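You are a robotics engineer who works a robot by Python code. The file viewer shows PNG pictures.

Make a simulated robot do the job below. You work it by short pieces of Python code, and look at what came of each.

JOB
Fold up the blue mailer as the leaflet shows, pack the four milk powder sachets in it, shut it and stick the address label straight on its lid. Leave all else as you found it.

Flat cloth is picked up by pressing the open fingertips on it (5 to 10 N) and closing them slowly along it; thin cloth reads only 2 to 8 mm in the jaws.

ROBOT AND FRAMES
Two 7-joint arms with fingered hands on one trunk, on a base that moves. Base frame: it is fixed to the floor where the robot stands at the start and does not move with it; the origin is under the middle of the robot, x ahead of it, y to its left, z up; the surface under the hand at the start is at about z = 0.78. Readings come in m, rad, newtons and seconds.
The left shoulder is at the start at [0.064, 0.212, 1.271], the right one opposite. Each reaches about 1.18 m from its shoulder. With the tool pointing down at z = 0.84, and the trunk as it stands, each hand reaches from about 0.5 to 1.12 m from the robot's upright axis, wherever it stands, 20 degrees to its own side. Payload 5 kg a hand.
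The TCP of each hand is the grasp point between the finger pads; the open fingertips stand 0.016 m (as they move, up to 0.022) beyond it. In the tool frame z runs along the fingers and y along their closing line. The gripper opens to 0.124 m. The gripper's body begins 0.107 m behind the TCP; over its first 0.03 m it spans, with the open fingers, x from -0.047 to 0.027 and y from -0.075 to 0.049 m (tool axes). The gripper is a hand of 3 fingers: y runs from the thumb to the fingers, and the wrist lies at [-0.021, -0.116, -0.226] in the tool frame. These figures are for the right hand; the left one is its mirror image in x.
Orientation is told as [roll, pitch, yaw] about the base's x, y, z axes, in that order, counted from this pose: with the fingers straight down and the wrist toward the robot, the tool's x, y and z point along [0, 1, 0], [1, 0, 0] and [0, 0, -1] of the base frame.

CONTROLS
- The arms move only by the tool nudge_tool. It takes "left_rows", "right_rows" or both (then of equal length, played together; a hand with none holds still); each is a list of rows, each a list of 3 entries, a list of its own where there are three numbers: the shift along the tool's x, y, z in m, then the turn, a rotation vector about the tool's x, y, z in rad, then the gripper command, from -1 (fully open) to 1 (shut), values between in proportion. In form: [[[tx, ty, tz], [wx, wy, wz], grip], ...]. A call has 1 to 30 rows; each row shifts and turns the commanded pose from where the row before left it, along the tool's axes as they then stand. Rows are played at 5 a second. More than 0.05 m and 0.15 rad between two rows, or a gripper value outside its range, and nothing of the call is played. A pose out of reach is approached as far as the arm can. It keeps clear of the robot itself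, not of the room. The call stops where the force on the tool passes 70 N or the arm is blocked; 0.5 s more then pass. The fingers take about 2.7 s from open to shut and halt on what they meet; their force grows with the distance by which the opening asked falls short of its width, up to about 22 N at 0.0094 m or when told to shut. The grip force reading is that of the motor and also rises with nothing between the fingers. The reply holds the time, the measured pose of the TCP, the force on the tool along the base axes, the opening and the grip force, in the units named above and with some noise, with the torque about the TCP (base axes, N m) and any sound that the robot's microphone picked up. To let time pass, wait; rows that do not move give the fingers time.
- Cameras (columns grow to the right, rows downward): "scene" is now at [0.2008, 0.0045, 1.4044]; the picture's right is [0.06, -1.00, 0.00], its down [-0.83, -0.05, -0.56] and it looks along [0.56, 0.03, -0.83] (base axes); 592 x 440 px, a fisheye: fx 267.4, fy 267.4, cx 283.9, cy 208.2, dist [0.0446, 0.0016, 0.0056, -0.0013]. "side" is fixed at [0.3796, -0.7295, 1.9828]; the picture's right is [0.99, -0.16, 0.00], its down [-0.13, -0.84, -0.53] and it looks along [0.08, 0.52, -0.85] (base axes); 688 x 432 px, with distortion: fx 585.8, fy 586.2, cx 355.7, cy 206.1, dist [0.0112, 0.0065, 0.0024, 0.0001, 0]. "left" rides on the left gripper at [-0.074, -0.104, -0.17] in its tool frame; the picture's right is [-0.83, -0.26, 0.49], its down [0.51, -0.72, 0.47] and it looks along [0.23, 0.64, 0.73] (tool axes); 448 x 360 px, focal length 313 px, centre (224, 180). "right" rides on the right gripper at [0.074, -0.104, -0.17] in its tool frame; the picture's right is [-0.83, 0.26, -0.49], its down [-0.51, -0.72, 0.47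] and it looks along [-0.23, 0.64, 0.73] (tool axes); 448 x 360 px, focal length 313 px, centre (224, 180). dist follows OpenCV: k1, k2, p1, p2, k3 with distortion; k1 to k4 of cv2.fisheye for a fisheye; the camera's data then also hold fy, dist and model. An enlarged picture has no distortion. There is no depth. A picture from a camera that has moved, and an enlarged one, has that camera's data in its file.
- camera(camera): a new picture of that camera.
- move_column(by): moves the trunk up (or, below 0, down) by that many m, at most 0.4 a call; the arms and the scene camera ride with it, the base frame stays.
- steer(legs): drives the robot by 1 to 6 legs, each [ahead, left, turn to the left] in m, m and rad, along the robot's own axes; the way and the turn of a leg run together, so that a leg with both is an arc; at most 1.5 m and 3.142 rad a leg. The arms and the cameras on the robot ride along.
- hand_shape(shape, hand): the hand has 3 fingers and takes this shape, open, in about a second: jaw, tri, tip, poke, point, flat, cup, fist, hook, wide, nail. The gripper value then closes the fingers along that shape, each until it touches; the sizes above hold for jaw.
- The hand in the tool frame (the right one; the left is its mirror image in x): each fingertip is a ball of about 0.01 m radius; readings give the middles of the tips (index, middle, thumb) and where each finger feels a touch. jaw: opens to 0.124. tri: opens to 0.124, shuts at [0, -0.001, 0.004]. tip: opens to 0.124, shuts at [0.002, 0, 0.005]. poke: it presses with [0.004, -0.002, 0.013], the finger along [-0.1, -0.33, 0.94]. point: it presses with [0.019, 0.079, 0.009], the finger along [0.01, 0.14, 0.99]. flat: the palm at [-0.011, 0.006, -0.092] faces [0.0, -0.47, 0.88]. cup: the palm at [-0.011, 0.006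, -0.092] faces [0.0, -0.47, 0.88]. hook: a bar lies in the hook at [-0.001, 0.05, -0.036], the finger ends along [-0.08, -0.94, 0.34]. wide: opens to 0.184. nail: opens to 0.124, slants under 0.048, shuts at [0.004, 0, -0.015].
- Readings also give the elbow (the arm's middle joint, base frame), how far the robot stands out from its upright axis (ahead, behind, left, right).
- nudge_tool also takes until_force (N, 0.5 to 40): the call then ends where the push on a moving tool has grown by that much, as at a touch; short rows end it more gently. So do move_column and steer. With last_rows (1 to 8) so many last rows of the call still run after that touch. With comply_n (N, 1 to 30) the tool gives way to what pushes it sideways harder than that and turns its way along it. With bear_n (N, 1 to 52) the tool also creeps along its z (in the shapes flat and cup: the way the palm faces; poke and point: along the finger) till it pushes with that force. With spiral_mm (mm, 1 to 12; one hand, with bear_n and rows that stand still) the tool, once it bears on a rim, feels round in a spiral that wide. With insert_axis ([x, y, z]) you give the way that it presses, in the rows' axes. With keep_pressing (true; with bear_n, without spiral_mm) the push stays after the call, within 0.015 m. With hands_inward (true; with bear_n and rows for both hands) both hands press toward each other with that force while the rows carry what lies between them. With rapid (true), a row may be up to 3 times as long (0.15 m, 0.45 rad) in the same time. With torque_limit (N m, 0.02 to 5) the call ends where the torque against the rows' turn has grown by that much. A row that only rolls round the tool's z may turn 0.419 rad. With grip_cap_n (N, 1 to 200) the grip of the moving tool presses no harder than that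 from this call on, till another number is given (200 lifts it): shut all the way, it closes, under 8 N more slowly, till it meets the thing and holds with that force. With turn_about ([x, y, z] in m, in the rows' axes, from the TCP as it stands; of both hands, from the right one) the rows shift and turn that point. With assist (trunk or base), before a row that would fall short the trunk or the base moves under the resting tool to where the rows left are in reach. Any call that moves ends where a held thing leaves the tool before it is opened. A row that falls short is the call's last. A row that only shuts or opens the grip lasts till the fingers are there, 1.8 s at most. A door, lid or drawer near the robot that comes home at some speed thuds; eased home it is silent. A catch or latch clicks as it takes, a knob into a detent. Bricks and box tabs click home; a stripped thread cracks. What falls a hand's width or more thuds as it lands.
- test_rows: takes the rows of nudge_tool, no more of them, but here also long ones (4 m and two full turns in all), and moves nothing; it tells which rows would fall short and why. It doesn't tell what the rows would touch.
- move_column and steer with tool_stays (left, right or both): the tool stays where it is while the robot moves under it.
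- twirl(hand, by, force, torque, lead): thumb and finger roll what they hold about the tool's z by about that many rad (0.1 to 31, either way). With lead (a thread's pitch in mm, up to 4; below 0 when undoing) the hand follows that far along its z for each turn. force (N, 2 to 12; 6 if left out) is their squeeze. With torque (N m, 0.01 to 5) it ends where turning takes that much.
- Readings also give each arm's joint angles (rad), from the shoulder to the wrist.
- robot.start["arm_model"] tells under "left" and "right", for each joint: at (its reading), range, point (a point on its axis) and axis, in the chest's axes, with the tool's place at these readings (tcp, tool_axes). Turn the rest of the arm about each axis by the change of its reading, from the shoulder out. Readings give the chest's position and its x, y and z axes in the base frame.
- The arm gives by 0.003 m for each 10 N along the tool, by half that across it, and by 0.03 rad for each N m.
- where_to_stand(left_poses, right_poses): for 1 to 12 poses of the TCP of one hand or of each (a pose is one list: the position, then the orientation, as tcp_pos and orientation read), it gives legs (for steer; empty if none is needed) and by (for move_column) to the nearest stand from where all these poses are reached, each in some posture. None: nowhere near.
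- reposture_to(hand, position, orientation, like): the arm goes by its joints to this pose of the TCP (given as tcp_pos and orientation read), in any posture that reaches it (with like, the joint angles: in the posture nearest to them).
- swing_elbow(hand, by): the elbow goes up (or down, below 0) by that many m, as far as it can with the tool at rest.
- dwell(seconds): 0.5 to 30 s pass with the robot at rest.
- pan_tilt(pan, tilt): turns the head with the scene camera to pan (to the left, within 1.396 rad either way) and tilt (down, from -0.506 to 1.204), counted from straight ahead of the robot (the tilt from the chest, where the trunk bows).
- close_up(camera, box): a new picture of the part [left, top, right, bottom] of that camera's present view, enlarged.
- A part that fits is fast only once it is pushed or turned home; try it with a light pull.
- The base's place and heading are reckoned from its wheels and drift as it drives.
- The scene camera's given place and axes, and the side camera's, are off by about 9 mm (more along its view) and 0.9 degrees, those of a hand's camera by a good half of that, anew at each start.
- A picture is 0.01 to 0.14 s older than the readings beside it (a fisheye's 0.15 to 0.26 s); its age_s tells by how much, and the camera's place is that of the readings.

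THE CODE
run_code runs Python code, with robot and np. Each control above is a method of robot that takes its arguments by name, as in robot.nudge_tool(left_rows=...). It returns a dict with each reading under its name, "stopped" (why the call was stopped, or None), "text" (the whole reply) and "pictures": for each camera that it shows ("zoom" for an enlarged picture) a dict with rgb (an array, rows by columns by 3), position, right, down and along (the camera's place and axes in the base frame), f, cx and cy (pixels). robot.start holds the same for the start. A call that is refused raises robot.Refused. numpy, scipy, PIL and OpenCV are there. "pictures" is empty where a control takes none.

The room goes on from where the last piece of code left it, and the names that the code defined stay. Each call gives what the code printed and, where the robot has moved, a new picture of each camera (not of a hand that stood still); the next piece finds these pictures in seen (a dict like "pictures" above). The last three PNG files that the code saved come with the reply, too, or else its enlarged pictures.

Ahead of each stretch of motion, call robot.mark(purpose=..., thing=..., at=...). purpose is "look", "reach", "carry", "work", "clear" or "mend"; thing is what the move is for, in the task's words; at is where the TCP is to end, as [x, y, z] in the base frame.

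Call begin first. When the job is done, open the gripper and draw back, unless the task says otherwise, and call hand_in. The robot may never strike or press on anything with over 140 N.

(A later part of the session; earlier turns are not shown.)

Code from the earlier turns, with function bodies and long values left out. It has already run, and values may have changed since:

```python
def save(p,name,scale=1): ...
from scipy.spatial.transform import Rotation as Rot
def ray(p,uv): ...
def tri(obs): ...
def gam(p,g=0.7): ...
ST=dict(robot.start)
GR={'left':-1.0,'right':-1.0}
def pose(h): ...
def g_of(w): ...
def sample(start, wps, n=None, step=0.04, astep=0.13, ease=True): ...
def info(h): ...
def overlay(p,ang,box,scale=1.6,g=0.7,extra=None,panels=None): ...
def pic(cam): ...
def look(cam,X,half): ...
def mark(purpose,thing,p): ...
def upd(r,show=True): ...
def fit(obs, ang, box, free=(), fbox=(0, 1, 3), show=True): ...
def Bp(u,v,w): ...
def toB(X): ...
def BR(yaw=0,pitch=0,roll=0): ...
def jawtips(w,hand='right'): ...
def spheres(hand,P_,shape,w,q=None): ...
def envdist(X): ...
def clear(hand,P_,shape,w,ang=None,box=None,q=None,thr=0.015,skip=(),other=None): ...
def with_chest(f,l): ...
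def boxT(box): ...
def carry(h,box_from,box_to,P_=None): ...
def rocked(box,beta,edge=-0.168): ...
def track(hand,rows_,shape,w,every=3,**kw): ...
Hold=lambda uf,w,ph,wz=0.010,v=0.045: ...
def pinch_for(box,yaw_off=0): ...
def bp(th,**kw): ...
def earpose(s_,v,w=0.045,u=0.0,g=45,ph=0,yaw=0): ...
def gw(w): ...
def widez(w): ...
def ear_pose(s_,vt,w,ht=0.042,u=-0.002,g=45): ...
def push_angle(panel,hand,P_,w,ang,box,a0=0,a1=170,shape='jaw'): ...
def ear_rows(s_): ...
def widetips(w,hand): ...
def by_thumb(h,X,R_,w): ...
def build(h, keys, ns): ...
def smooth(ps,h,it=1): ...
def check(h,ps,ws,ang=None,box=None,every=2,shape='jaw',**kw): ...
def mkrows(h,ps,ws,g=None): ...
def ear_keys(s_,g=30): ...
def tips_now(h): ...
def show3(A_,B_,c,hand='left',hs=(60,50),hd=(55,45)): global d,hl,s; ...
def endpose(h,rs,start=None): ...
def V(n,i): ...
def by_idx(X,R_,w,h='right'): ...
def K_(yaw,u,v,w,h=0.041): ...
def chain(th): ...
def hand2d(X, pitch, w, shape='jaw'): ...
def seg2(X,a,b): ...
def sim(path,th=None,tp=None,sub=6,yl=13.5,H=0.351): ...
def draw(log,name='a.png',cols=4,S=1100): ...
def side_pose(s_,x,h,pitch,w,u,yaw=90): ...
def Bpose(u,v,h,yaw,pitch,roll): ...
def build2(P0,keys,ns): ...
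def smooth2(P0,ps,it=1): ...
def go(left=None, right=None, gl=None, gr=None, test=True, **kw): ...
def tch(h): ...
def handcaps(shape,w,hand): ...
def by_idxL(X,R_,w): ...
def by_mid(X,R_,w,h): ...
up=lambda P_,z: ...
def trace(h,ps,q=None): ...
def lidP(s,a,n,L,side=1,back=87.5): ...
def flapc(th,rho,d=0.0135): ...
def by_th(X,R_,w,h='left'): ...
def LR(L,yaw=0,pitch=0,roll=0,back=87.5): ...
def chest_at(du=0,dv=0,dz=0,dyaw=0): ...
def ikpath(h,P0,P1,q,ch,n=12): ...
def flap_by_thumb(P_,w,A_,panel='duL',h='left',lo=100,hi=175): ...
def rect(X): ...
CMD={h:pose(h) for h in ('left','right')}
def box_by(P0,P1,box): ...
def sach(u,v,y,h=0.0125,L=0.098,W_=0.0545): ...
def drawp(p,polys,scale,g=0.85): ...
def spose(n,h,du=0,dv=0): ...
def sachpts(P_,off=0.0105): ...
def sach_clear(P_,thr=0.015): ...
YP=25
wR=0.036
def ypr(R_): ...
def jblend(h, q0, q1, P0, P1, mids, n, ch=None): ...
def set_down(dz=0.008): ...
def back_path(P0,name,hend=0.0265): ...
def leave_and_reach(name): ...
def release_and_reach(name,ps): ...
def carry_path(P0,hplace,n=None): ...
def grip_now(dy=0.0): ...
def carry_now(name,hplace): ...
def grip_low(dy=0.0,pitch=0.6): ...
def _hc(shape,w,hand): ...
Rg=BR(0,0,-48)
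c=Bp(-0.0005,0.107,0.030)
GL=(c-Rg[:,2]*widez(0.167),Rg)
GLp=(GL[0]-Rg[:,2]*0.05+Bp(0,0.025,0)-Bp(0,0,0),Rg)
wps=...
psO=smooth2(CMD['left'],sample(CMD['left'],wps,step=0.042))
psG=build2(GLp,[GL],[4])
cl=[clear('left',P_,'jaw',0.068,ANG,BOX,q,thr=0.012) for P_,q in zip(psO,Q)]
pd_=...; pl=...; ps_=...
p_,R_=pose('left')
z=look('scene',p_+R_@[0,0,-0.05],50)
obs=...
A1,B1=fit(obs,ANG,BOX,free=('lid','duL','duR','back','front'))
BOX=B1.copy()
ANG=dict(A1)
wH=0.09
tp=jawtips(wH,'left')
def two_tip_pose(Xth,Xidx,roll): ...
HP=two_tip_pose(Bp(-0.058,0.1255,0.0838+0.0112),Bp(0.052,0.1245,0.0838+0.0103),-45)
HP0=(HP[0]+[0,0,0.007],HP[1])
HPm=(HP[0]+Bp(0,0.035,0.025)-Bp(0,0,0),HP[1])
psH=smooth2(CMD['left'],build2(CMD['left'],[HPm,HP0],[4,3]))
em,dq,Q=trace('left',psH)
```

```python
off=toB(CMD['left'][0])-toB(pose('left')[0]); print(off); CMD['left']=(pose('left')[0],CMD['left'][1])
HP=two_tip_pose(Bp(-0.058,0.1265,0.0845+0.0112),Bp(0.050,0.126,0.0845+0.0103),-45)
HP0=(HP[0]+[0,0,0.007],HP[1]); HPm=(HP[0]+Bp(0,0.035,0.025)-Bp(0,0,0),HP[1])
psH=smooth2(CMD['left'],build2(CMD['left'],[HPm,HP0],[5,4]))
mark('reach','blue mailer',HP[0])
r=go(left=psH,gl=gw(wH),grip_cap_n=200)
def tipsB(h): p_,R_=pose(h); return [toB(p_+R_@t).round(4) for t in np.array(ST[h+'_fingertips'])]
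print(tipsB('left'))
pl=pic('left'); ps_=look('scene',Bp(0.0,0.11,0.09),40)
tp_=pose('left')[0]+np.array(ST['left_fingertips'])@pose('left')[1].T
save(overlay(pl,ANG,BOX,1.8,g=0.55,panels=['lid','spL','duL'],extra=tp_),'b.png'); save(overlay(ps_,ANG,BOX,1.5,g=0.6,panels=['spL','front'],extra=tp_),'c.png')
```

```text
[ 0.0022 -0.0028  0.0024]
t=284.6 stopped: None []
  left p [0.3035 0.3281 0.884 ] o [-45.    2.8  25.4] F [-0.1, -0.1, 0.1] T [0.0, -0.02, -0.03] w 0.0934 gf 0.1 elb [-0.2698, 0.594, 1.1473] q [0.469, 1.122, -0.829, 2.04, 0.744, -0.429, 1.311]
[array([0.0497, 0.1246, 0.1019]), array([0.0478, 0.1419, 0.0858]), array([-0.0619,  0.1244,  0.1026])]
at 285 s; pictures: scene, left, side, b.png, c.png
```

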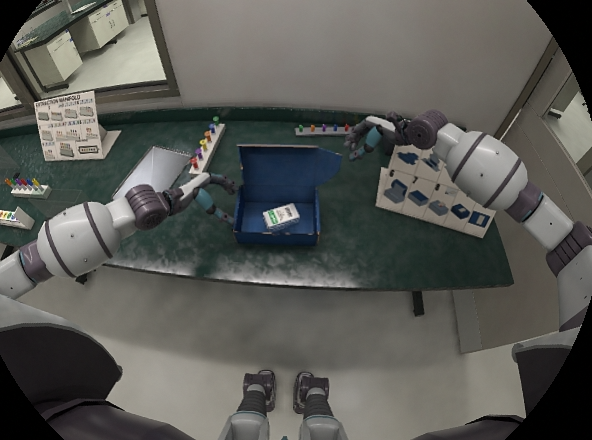

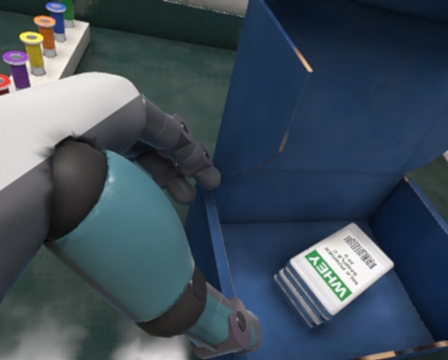

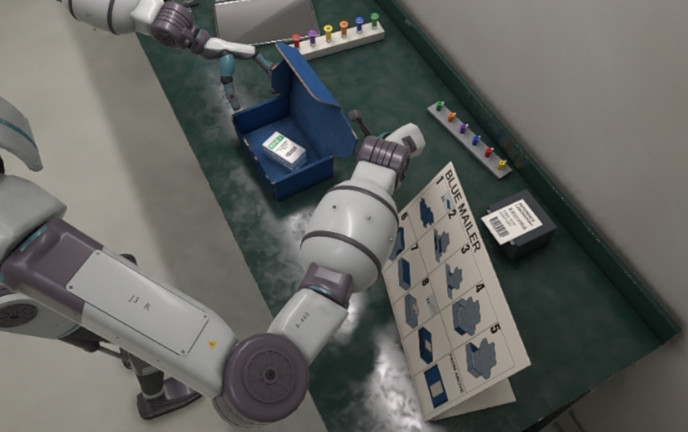

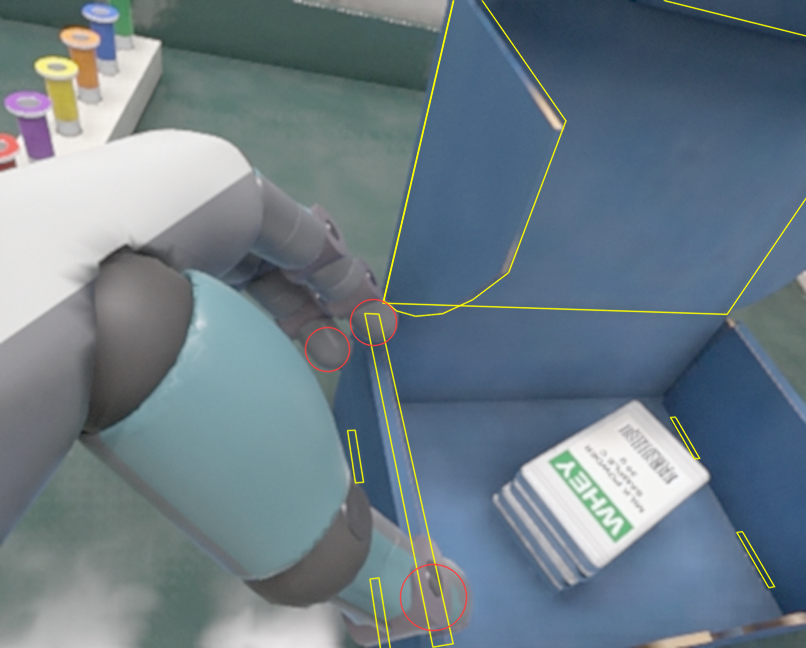

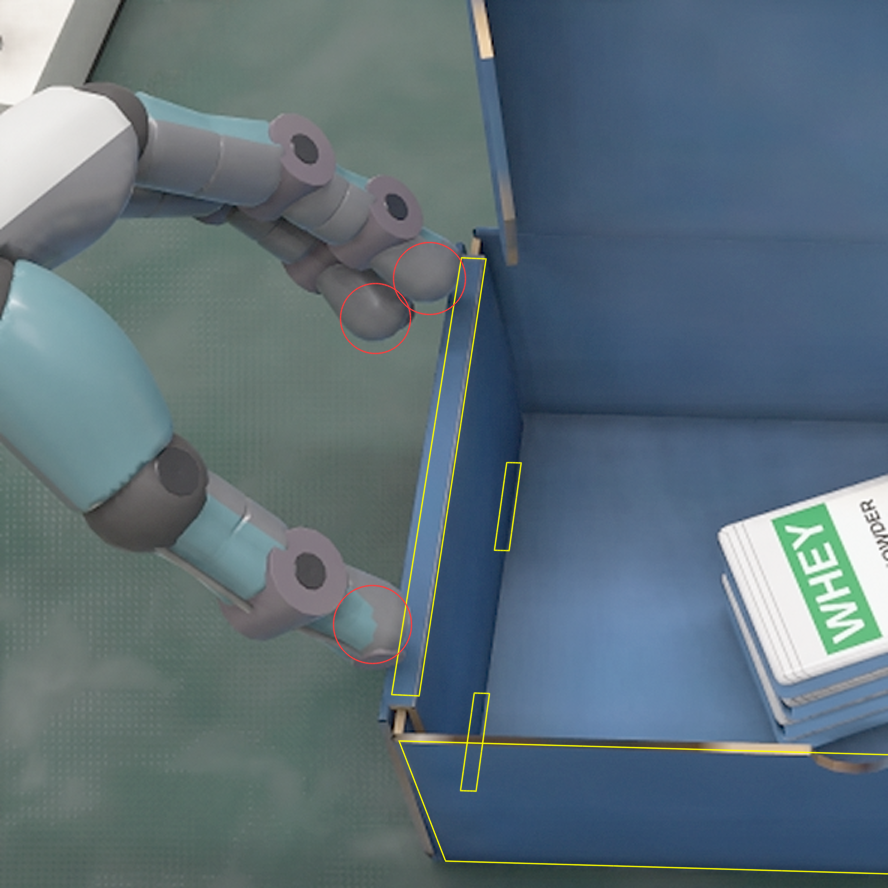

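```python
p0,R0_=CMD['left']; dv=Bp(0,0.0008,0)-Bp(0,0,0)
mark('work','blue mailer',HP[0])
r=go(left=[(p0+dv+[0,0,-0.0035*(i+1)],R0_) for i in range(4)],until_force=4.0); print(tipsB('left'),tch('left'))
```

```text
t=286.1 stopped: stopped in row 4 (left hand): the force on the tool changed by as much as was asked; the commanded pose now lies on the row's line, as far along as the tool got []
  left p [0.3041 0.3291 0.8757] o [-45.    2.9  25.3] F [0.3, 0.4, 1.2] T [-0.04, 0.08, 0.01] w 0.0888 gf 0.1 elb [-0.2683, 0.5922, 1.1443] q [0.468, 1.114, -0.836, 2.023, 0.747, -0.419, 1.299]
CMD re-synced
[array([0.0506, 0.1252, 0.0935]), array([0.0509, 0.1425, 0.0776]), array([-0.0582,  0.1252,  0.0955])] [None, None, [-0.065, 0.122, 0.083]]
at 286 s; pictures: scene, left, side
```

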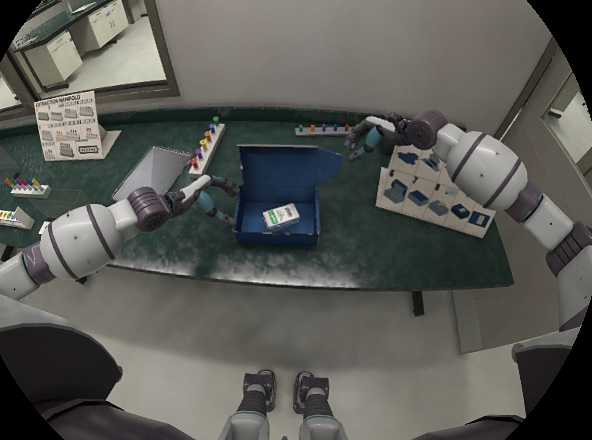

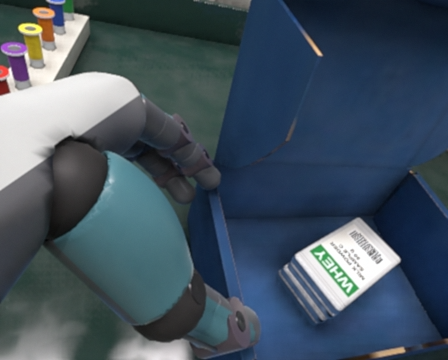

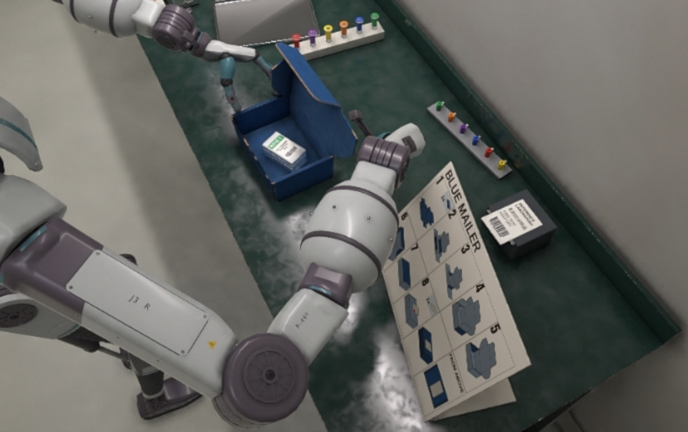

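```python
p0,R0_=CMD['left']; th=p0+R0_@tp[2]; ax=Bp(0,1,0)-Bp(0,0,0); Rr=Rot.from_rotvec(ax*np.radians(1.0)).as_matrix()
P1=(th+Rr@(p0-th)+[0,0,-0.0035],Rr@R0_); print(toB(P1[0]+P1[1]@tp[0])-toB(p0+R0_@tp[0]))
r=go(left=build2(CMD['left'],[P1],[2])+[P1]); print(tipsB('left'),tch('left'))
ps_=look('scene',Bp(0.0,0.05,0.09),75); save(overlay(ps_,ANG,BOX,1.5,g=0.6,panels=['spL','spR','front','lid','duR']),'c.png')
```

```text
[-0.      0.     -0.0054]
t=287.1 stopped: None []
  left p [0.3045 0.3289 0.8746] o [-45.2   3.5  25.2] F [-2.3, 2.5, 6.7] T [-0.03, 0.04, -0.11] w 0.0862 gf 4.9 elb [-0.2642, 0.5941, 1.1456] q [0.483, 1.115, -0.852, 2.014, 0.778, -0.417, 1.279]
[array([0.0491, 0.1237, 0.0937]), array([0.0475, 0.1414, 0.0759]), array([-0.0564,  0.1245,  0.0942])] [[0.054, 0.121, 0.082], None, [-0.061, 0.12, 0.082]]
at 287 s; pictures: scene, side, c.png
```

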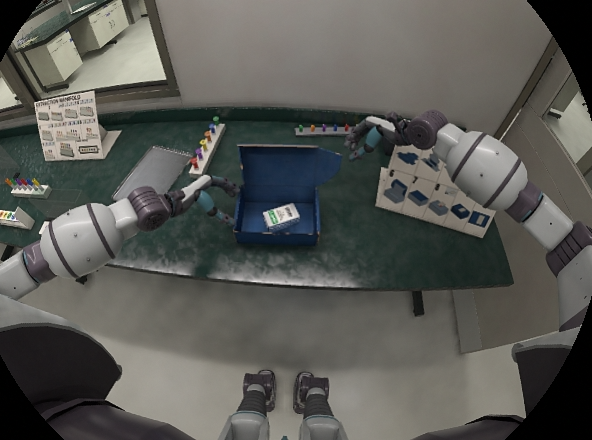

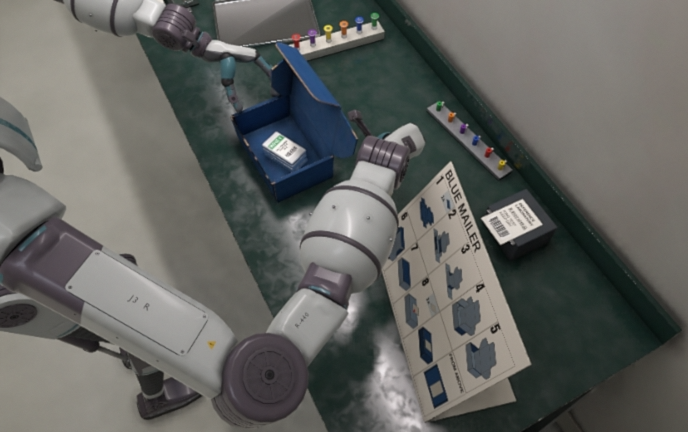

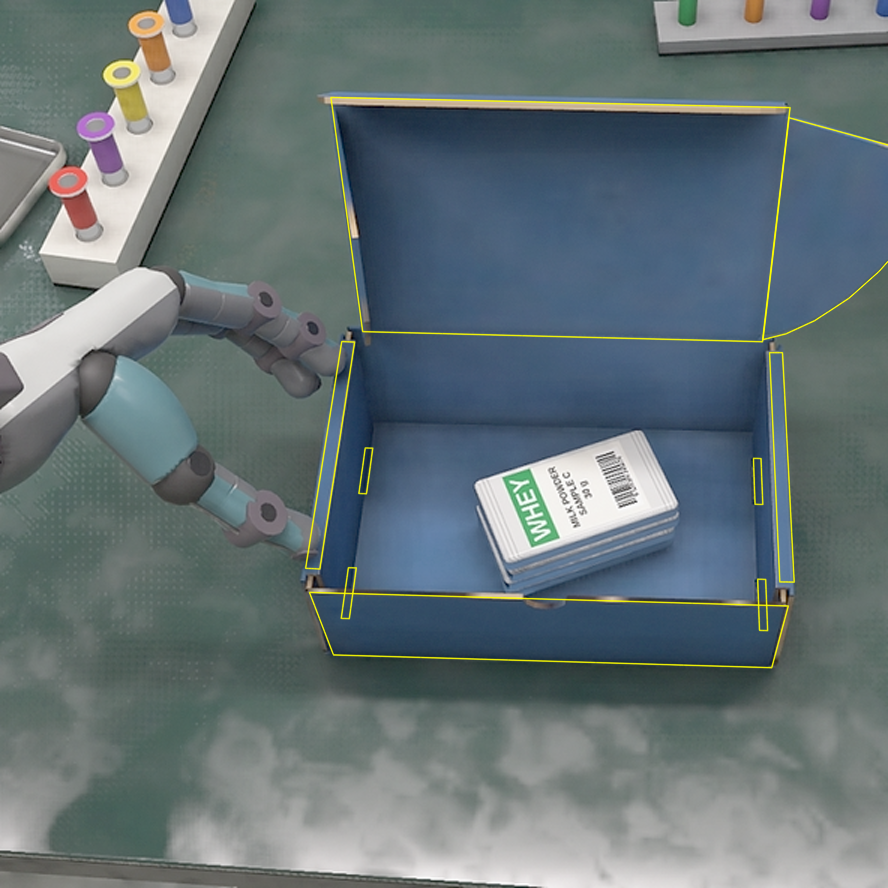

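```python
bk=89.5
def lidR(s,a,n,L): return lidP(s,a,n,L,side=-1,back=bk)
KR=[(-20,0.057,0.098,-10,8,8,35),(10,0.055,0.094,-3,6,5,42),(46,0.052,0.089,2,3,3,50),(84,0.047,0.085,0,0,3,55)]
keysR=[by_th(lidR(s,*flapc(th,rho),L),LR(L,y,p,ro,back=bk),wR,'right') for th,rho,s,L,y,p,ro in KR]
CMD['right']=pose('right')
psR=smooth2(CMD['right'],build2(CMD['right'],keysR,[3,3,3,4])); em,dq,Q=trace('right',psR); print(em,dq,Q[-1].round(2))
o=spheres('left',pose('left'),'jaw',wH,ST['left_joint angles'])
for P_,k in zip(keysR,KR):
    A_=dict(ANG); A_.update(lid=k[3],duR=max(k[0],-8),back=bk); q=trace('right',[P_])[2][0]
    print(push_angle('duR','right',P_,wR,A_,BOX,-40,k[0]+30),clear('right',P_,'jaw',wR,A_,BOX,q,other=o))
p0,R0_=CMD['left']; psL=[(p0+[0,0,-0.0045*(i+1)/3],R0_) for i in range(3)]
mark('reach','right dust flap of the lid',keysR[0][0])
r=go(left=psL,right=psR[:3],gr=gw(wR)); print(tch('left'),tch('right'),tipsB('left'))
if not r['stopped'] and ST['left_ft_force'][2]>10:
    mark('work','right dust flap of the lid',keysR[-1][0])
    r=go(right=psR[3:],gr=gw(wR)); info('left'); print(tch('left'),tch('right'))
pr=pic('right'); pd_=look('side',Bp(0.04,-0.03,0.14),85); ps_=look('scene',Bp(0.04,-0.02,0.12),85)
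A_=dict(ANG); A_.update(lid=0,duR=85,back=bk)
save(overlay(pd_,A_,BOX,1.5,panels=['lid','tuck','base','duR','front']),'a.png'); save(overlay(pr,A_,BOX,1.8,g=0.55,panels=['lid','tuck','base','duR']),'b.png'); save(overlay(ps_,A_,BOX,1.5,g=0.55,panels=['lid','tuck','base','duR','front']),'c.png')
```

```text
0.0001795473166951254 0.05815748318297731 [ 0.7   0.93 -0.93  1.95  0.88 -0.41  1.24]
(np.float64(-1.0), np.str_('th1')) ['duR/th1 -9']
(np.float64(20.0), np.str_('th1')) ['duR/th1 -12']
(np.float64(47.0), np.str_('th0')) ['duR/th0 -1']
(np.float64(85.0), np.str_('th0')) ['lid/idx0 6', 'duR/th0 -1']
t=288.9 stopped: None []
  left p [0.3034 0.3305 0.8733] o [-45.4   3.3  24.9] F [-1.9, 3.8, 14.4] T [-0.07, -0.03, -0.21] w 0.0877 gf 0.2 elb [-0.2642, 0.5941, 1.1456] q [0.487, 1.117, -0.857, 2.009, 0.787, -0.407, 1.271]
  right p [0.5598 0.1119 0.957 ] o [36.   3.4 24.6] F [0.4, -0.4, -0.6] T [0.02, -0.03, -0.01] w 0.0363 gf 0.1 elb [0.3092, -0.4531, 1.1534] q [1.049, 0.846, -1.093, 1.728, 1.121, -0.733, 0.925]
[[0.052, 0.122, 0.082], None, [-0.062, 0.122, 0.083]] [] [array([0.0478, 0.1253, 0.0919]), array([0.049 , 0.1438, 0.0741]), array([-0.0568,  0.1259,  0.0937])]
t=291.4 stopped: None []
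  right p [0.4649 0.107  0.9558] o [55.1 -1.6 19.4] F [3.5, -1.2, 0.7] T [0.03, 0.05, 0.08] w 0.0354 gf 0.0 elb [0.2252, -0.5112, 1.1071] q [0.7, 0.929, -0.925, 1.944, 0.892, -0.407, 1.216]
  left p [0.3039 0.3301 0.8725] o [-45.4   3.6  24.8] F [-2.2, 3.9, 15.1] T [-0.12, -0.02, -0.32] w 0.0882 gf 0.6 elb [-0.2625, 0.5953, 1.1482] q [0.494, 1.117, -0.867, 2.004, 0.801, -0.403, 1.258]
[[0.053, 0.122, 0.081], None, [-0.061, 0.121, 0.082]] [None, None, [0.026, -0.124, 0.173]]
at 291 s; pictures: scene, right, side, a.png, b.png, c.png
```

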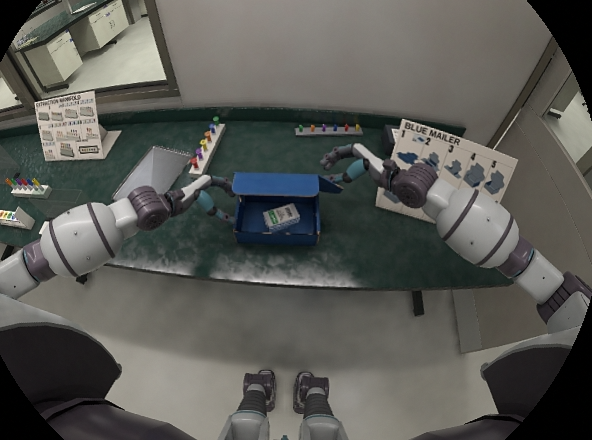

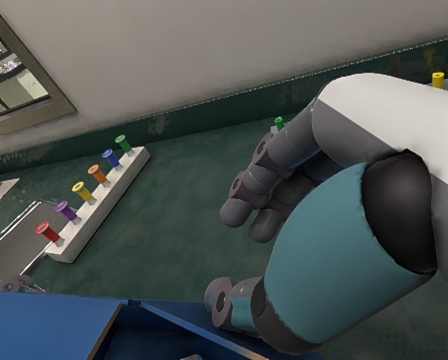

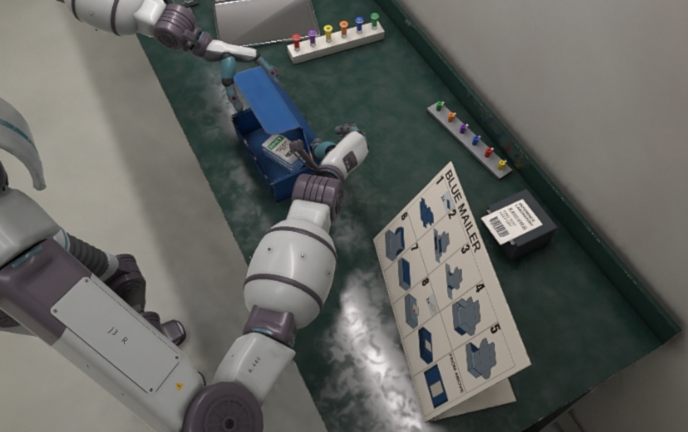

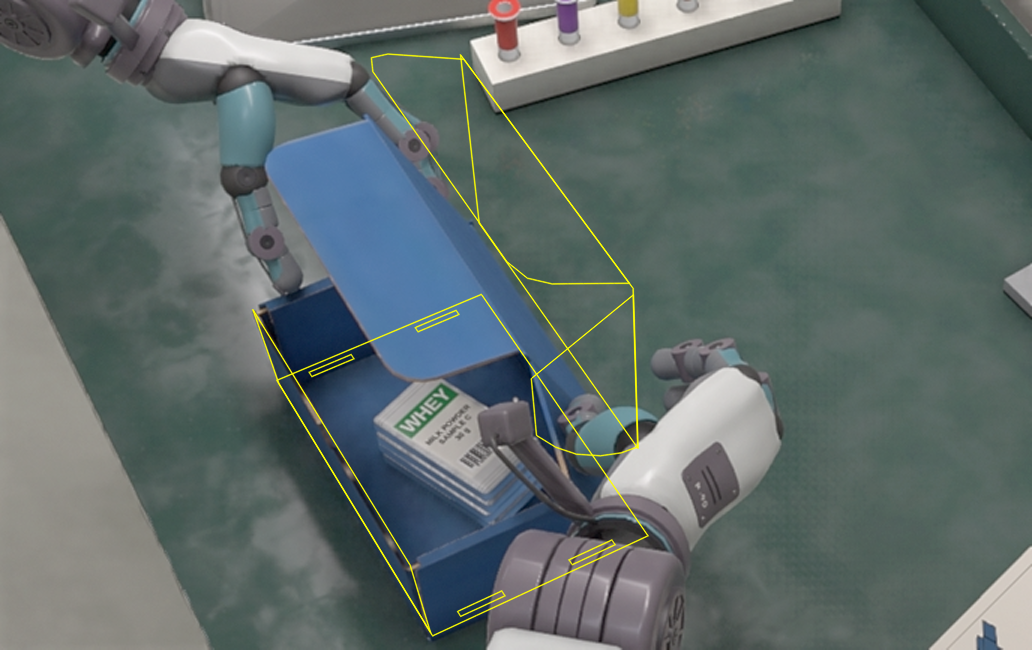

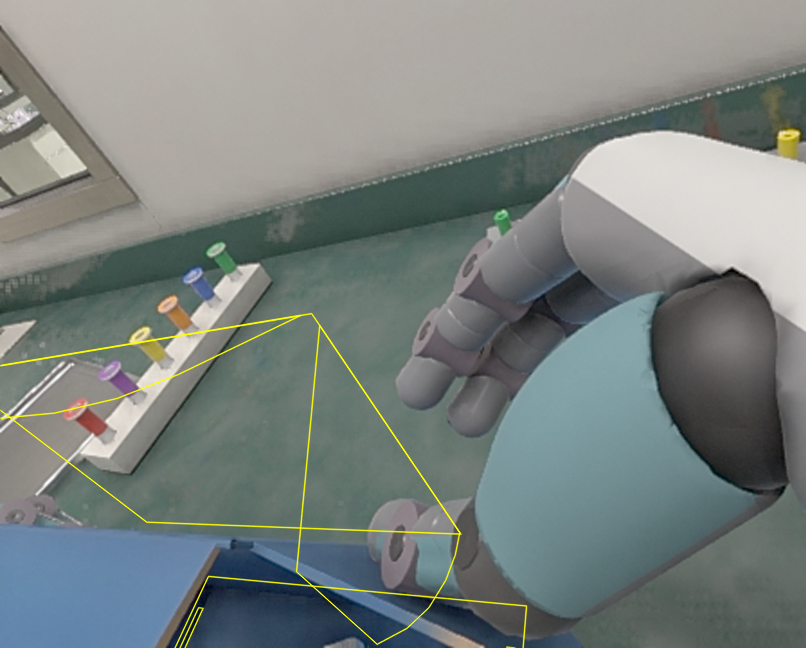

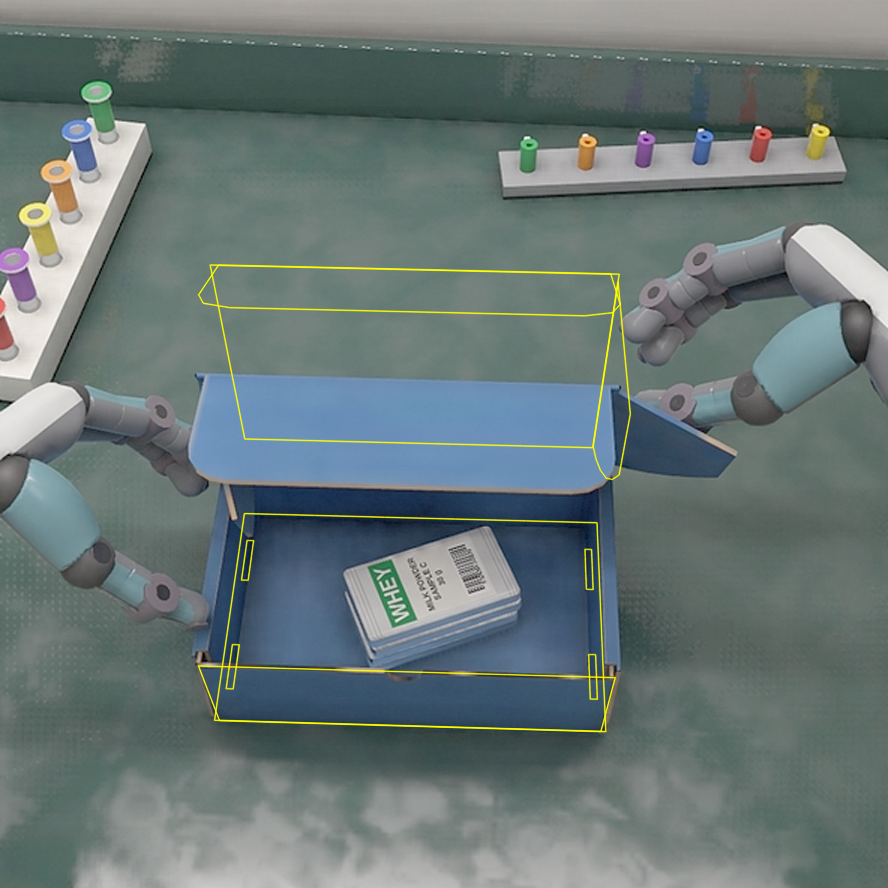

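```python
obs=[(ps_,1.5,'tuck',V('tuck',0),(203,376)),(ps_,1.5,'tuck',V('tuck',7),(612,387)),(ps_,1.5,'tuck',V('tuck',3),(226,482)),(ps_,1.5,'tuck',V('tuck',4),(578,492)),(ps_,1.5,'duR',V('duR',6),(735,456)),(ps_,1.5,'duR',V('duR',5),(718,476)),(ps_,1.5,'front',V('front',1),(200,663)),(ps_,1.5,'front',V('front',2),(616,675)),(ps_,1.5,'base',V('base',0),(217,720)),(ps_,1.5,'base',V('base',3),(605,730)),(ps_,1.5,'duL',V('duL',6),(235,518))]
A_=dict(ANG); A_.update(lid=30,duR=20)
A1,B1=fit(obs,A_,BOX,free=('lid','tuck','duR','duL'))
print(tipsB('right'))
def lidcoord(X,L,side=-1):
    o=lidP(0,0,0,L,side,bk); E=np.array([lidP(1,0,0,L,side,bk)-o,lidP(0,1,0,L,side,bk)-o,lidP(0,0,1,L,side,bk)-o]); return E@(X-o)
print(lidcoord(Bp(*tipsB('right')[2]),A1['lid']))
save(overlay(ps_,A1,B1,1.5,g=0.55),'c.png'); save(overlay(pic('left'),A1,B1,1.8,g=0.55,panels=['lid','tuck','duL','duR','spL','spR']),'b.png')
```

```text
res [[4, 1], [1, -1], [-3, 1], [3, 0], [0, 0], [-2, -1], [-1, 1], [-1, 1], [-2, -2], [1, 0], [0, -1]]
box W [0.0365 0.0469 0.002 ] yaw 1.5 [] {'front': 86.6, 'back': 89.6, 'efL': 90.0, 'efR': 90.0, 'lid': 26.8, 'duL': 103.9, 'duR': 23.8, 'ebL': 90.0, 'ebR': 90.0, 'outR': 90.0, 'spR': 92.0, 'inR': 88.0, 'outL': 90.0, 'spL': 92.0, 'inL': 88.0, 'tuck': 57.4}
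[array([ 0.0916, -0.126 ,  0.1802]), array([ 0.092 , -0.1402,  0.1597]), array([ 0.0362, -0.1302,  0.1712])]
[ 0.098   0.0197 -0.0003]
at 291 s; pictures: c.png, b.png
```

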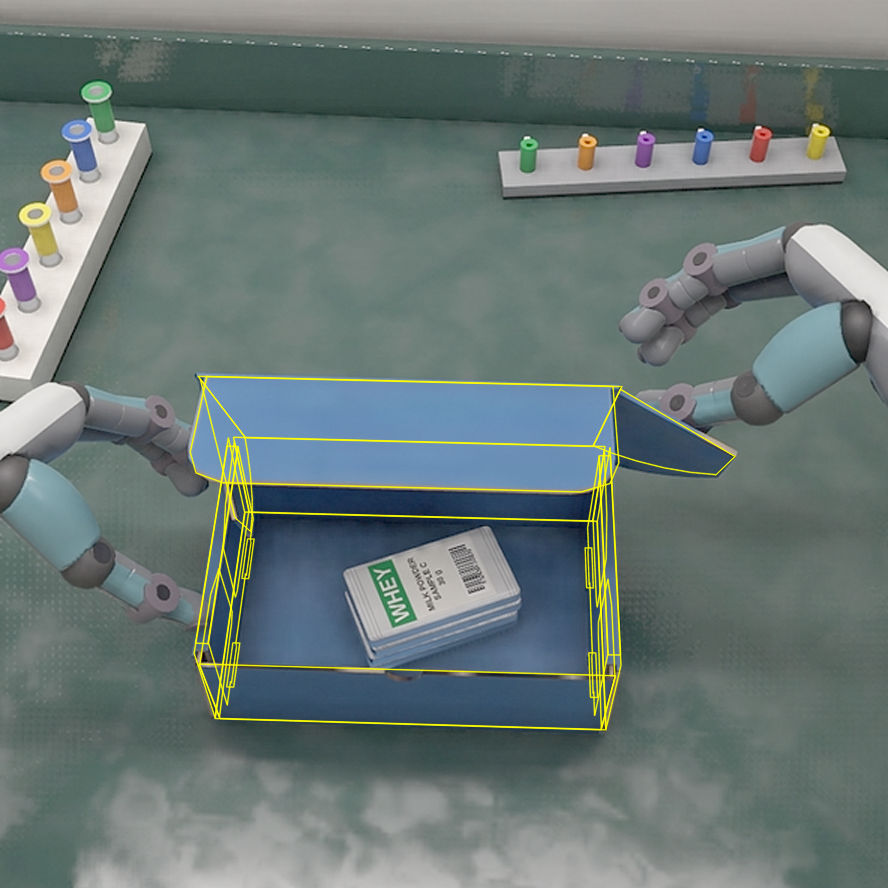

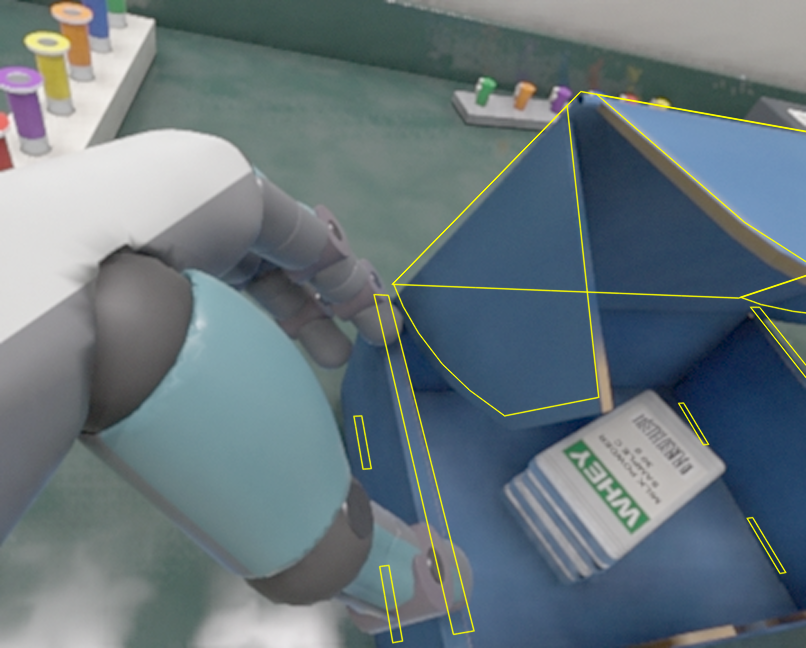

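```python
BOX=B1.copy(); ANG.update({k_:A1[k_] for k_ in ('lid','tuck','duR','duL')})
Pa=by_th(lidR(0.075,0.052,-0.012,16),LR(12,0,0,56,back=bk),wR,'right')
ps=smooth2(CMD['right'],build2(CMD['right'],[Pa],[4])); print(toB(Pa[0]+Pa[1]@jawtips(wR)[2]),trace('right',ps)[2][-1].round(2))
mark('mend','right dust flap of the lid',Pa[0])
r=go(right=ps,gr=gw(wR)); info('left'); print(tch('left'),tch('right'),tipsB('right'))
ps_=look('scene',Bp(0.04,-0.02,0.12),85); pr=pic('right')
A_=dict(ANG); A_.update(lid=16,duR=12)
save(overlay(ps_,A_,BOX,1.5,g=0.55,panels=['lid','tuck','base','duR','front']),'c.png'); save(overlay(pr,A_,BOX,1.8,g=0.55,panels=['lid','tuck','duR']),'b.png')
```

```text
[ 0.0709 -0.1625  0.1587] [ 0.86  0.98 -1.14  1.82  1.1  -0.11  0.96]
t=292.7 stopped: None []
  right p [0.5093 0.0916 0.9495] o [ 56.  -11.5  21.5] F [0.9, 0.1, 0.3] T [-0.02, -0.01, 0.02] w 0.0384 gf 0.1 elb [0.2515, -0.5195, 1.147] q [0.86, 0.983, -1.145, 1.817, 1.115, -0.105, 0.944]
  left p [0.3037 0.33   0.8725] o [-45.4   3.6  24.7] F [0.5, 3.3, 13.8] T [-0.15, 0.06, -0.35] w 0.0882 gf 0.3 elb [-0.2625, 0.5953, 1.1482] q [0.496, 1.117, -0.869, 2.004, 0.805, -0.403, 1.257]
[[0.052, 0.122, 0.081], None, [-0.063, 0.121, 0.081]] [] [array([ 0.1243, -0.1556,  0.1786]), array([ 0.1288, -0.1693,  0.1583]), array([ 0.0707, -0.1636,  0.1602])]
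at 293 s; pictures: scene, right, side, c.png, b.png
```

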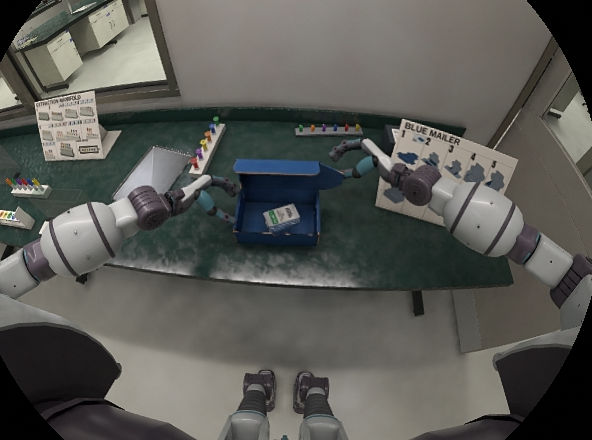

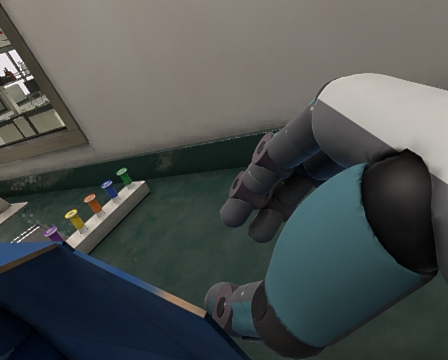

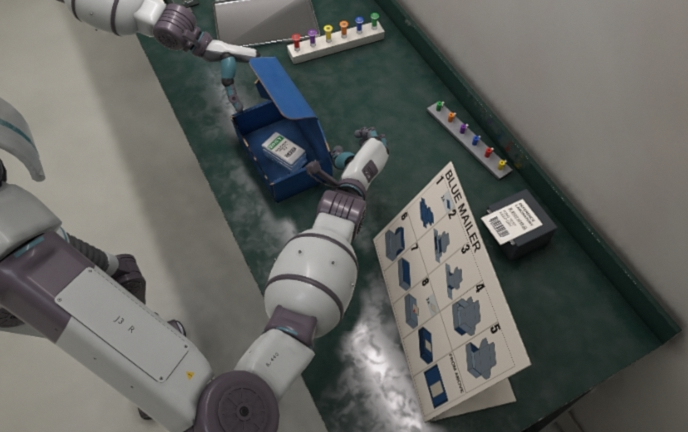

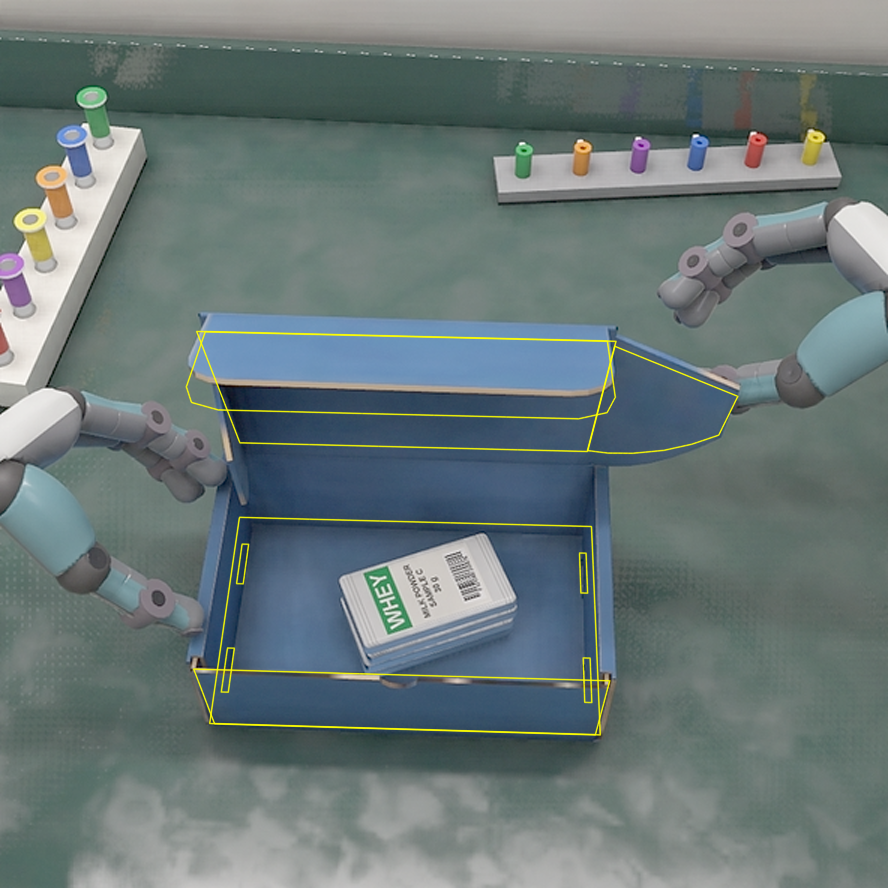

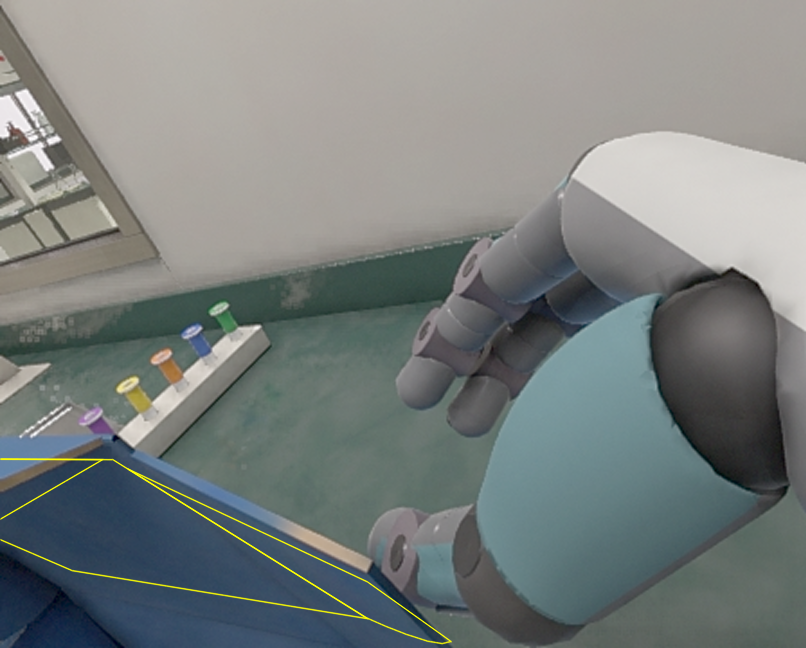

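```python
KR=[(28,0.058,0.072,17,0,-4,56),(56,0.058,0.072,20,0,-6,56)]
keysR=[by_th(lidR(s,*flapc(th,rho),L),LR(L,y,p,ro,back=bk),wR,'right') for th,rho,s,L,y,p,ro in KR]
ps=smooth2(CMD['right'],build2(CMD['right'],keysR,[3,3])); em,dq,Q=trace('right',ps); print(em,dq,Q[-1].round(2))
for P_,k in zip(keysR,KR):
    A_=dict(ANG); A_.update(lid=k[3],duR=k[0],back=bk); print(toB(P_[0]+P_[1]@jawtips(wR)[2]).round(3),push_angle('duR','right',P_,wR,A_,BOX,-40,k[0]+30),clear('right',P_,'jaw',wR,A_,BOX,Q[-1]))
mark('work','right dust flap of the lid',ps[-1][0])
r=go(right=ps,gr=gw(wR)); info('left'); print(tch('left'),tch('right'),tipsB('right'))
ps_=look('scene',Bp(0.04,-0.02,0.12),85); pr=pic('right'); pd_=look('side',Bp(0.04,-0.03,0.14),85)
A_=dict(ANG); A_.update(lid=20,duR=56)
save(overlay(ps_,A_,BOX,1.5,g=0.55,panels=['lid','tuck','base','duR','front']),'c.png'); save(overlay(pr,A_,BOX,1.8,g=0.55,panels=['lid','tuck','duR']),'b.png')
```

```text
0.00013850855658793817 0.07655112138511422 [ 0.85  1.03 -1.25  1.88  1.12  0.02  0.83]
[ 0.044 -0.168  0.148] (np.float64(29.0), np.str_('th0')) ['duR/th0 -2']
[ 0.017 -0.154  0.138] (np.float64(57.0), np.str_('th0')) ['duR/th0 -1']
t=294.4 stopped: None []
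  right p [0.4562 0.0815 0.9295] o [ 54.2 -16.3  26.8] F [1.7, -0.1, 1.3] T [-0.04, -0.03, 0.0] w 0.0365 gf 0.0 elb [0.2429, -0.5378, 1.1561] q [0.852, 1.03, -1.243, 1.878, 1.131, 0.016, 0.815]
  left p [0.3038 0.3299 0.8725] o [-45.4   3.6  24.7] F [-1.3, 4.0, 13.8] T [-0.17, 0.03, -0.39] w 0.0883 gf 0.6 elb [-0.2625, 0.5953, 1.1482] q [0.496, 1.117, -0.869, 2.004, 0.805, -0.403, 1.257]
[[0.052, 0.121, 0.081], None, [-0.063, 0.121, 0.082]] [None, None, [0.016, -0.142, 0.135]] [array([ 0.0693, -0.143 ,  0.1605]), array([ 0.0767, -0.1568,  0.1411]), array([ 0.0205, -0.1542,  0.1387])]
at 294 s; pictures: scene, right, side, c.png, b.png
```

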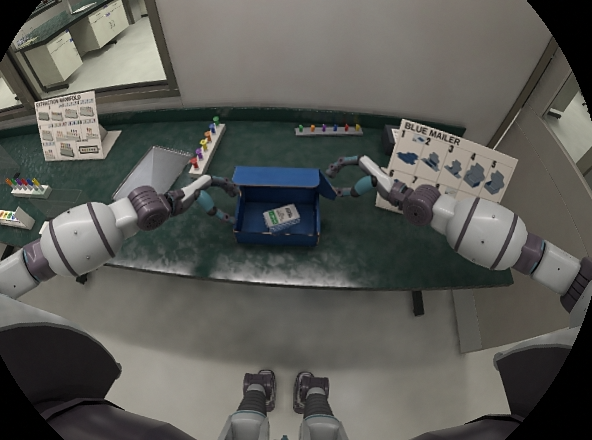

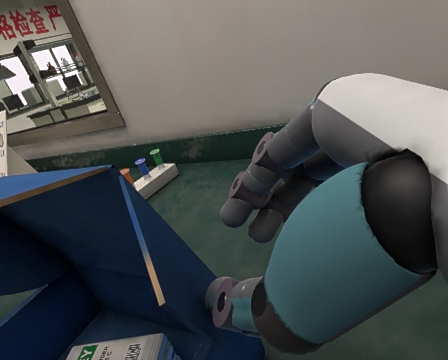

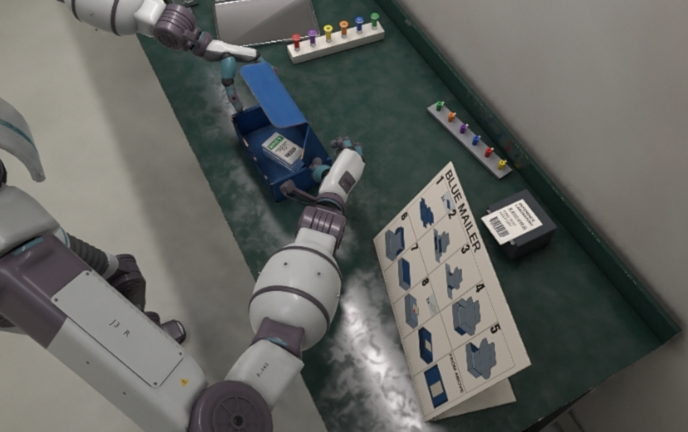

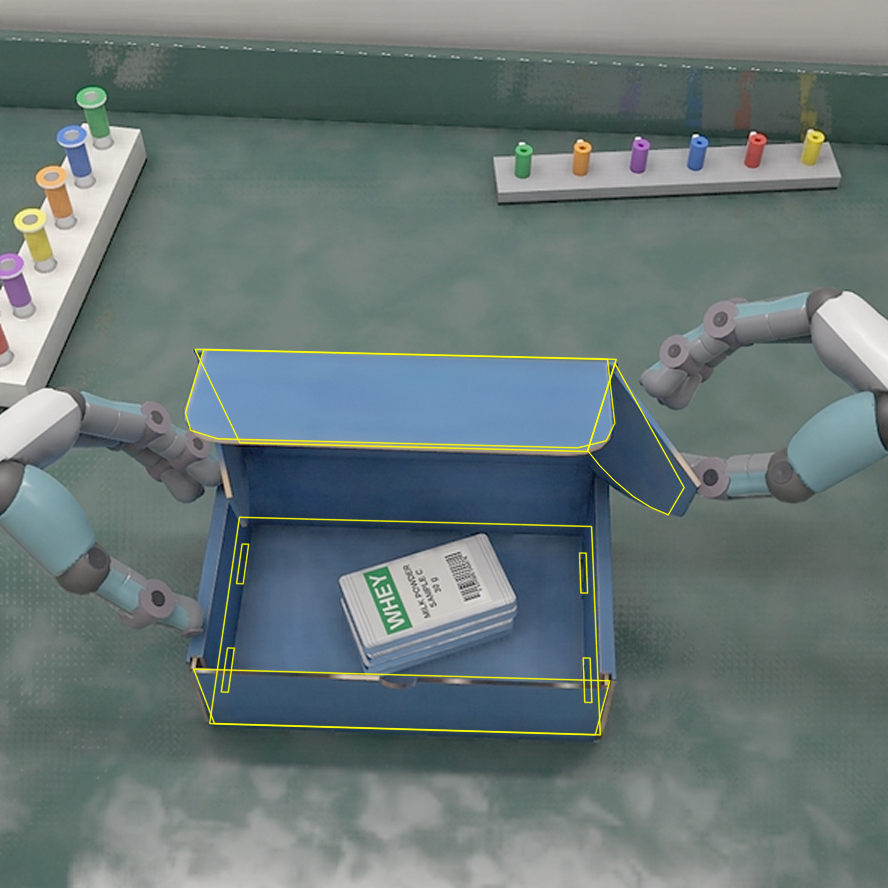

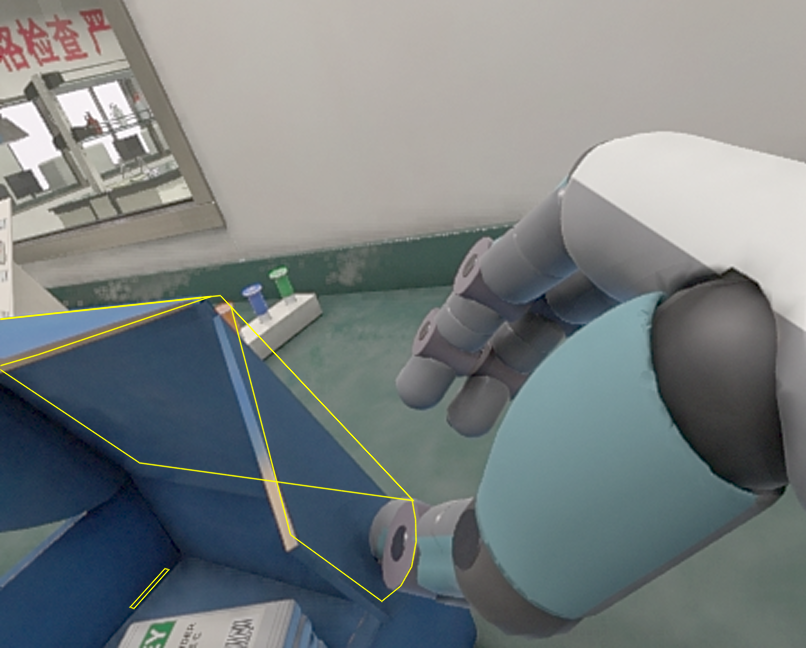

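```python
KR=[(74,0.054,0.075,19,0,0,54),(95,0.047,0.080,17,0,3,52)]
keysR=[by_th(lidR(s,*flapc(th,rho),L),LR(12,y,p,ro,back=bk),wR,'right') for th,rho,s,L,y,p,ro in KR]
ps=smooth2(CMD['right'],build2(CMD['right'],keysR,[3,3])); em,dq,Q=trace('right',ps); print(em,dq,Q[-1].round(2))
for P_,k in zip(keysR,KR):
    A_=dict(ANG); A_.update(lid=k[3],duR=k[0],back=bk); print(toB(P_[0]+P_[1]@jawtips(wR)[2]).round(3),push_angle('duR','right',P_,wR,A_,BOX,-40,k[0]+30),clear('right',P_,'jaw',wR,A_,BOX,Q[-1]))
mark('work','right dust flap of the lid',ps[-1][0])
r=go(right=ps,gr=gw(wR)); info('left'); print(tch('left'),tch('right'),tipsB('right'))
ps_=look('scene',Bp(0.04,-0.02,0.12),85); pr=pic('right'); pd_=look('side',Bp(0.04,-0.03,0.14),85)
A_=dict(ANG); A_.update(lid=18,duR=95)
save(overlay(ps_,A_,BOX,1.5,g=0.55,panels=['lid','tuck','base','duR','front']),'c.png'); save(overlay(pr,A_,BOX,1.8,g=0.55,panels=['lid','tuck','duR']),'b.png'); save(overlay(pd_,A_,BOX,1.5,g=0.55,panels=['lid','tuck','duR']),'a.png')
```

```text
8.279410918788818e-05 0.25101174783137015 [ 0.38  0.78 -0.62  2.    0.72 -0.41  0.99]
[ 0.01  -0.138  0.139] (np.float64(75.0), np.str_('th0')) ['lid/idx0 11', 'duR/th0 -1']
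[ 0.011 -0.12   0.146] (np.float64(125.0), np.str_('idx0')) ['lid/idx0 -3', 'duR/idx0 -2']
t=296.2 stopped: None []
  right p [0.4397 0.1069 0.9364] o [ 52.5 -13.5  19.3] F [1.2, -2.5, -1.0] T [-0.05, -0.03, 0.04] w 0.0377 gf 0.0 elb [0.1436, -0.5001, 1.0244] q [0.391, 0.796, -0.635, 1.998, 0.709, -0.398, 1.009]
  left p [0.3038 0.3299 0.8725] o [-45.3   3.6  24.7] F [-1.1, 3.7, 14.5] T [-0.13, 0.02, -0.34] w 0.0883 gf 0.3 elb [-0.2625, 0.5953, 1.1482] q [0.496, 1.117, -0.867, 2.004, 0.803, -0.405, 1.258]
[[0.052, 0.121, 0.08], None, [-0.064, 0.121, 0.082]] [[0.061, -0.11, 0.165], None, [0.007, -0.109, 0.141]] [array([ 0.0653, -0.1164,  0.1658]), array([ 0.0698, -0.1316,  0.1466]), array([ 0.0103, -0.1214,  0.1458])]
at 296 s; pictures: scene, right, side, c.png, b.png, a.png
```

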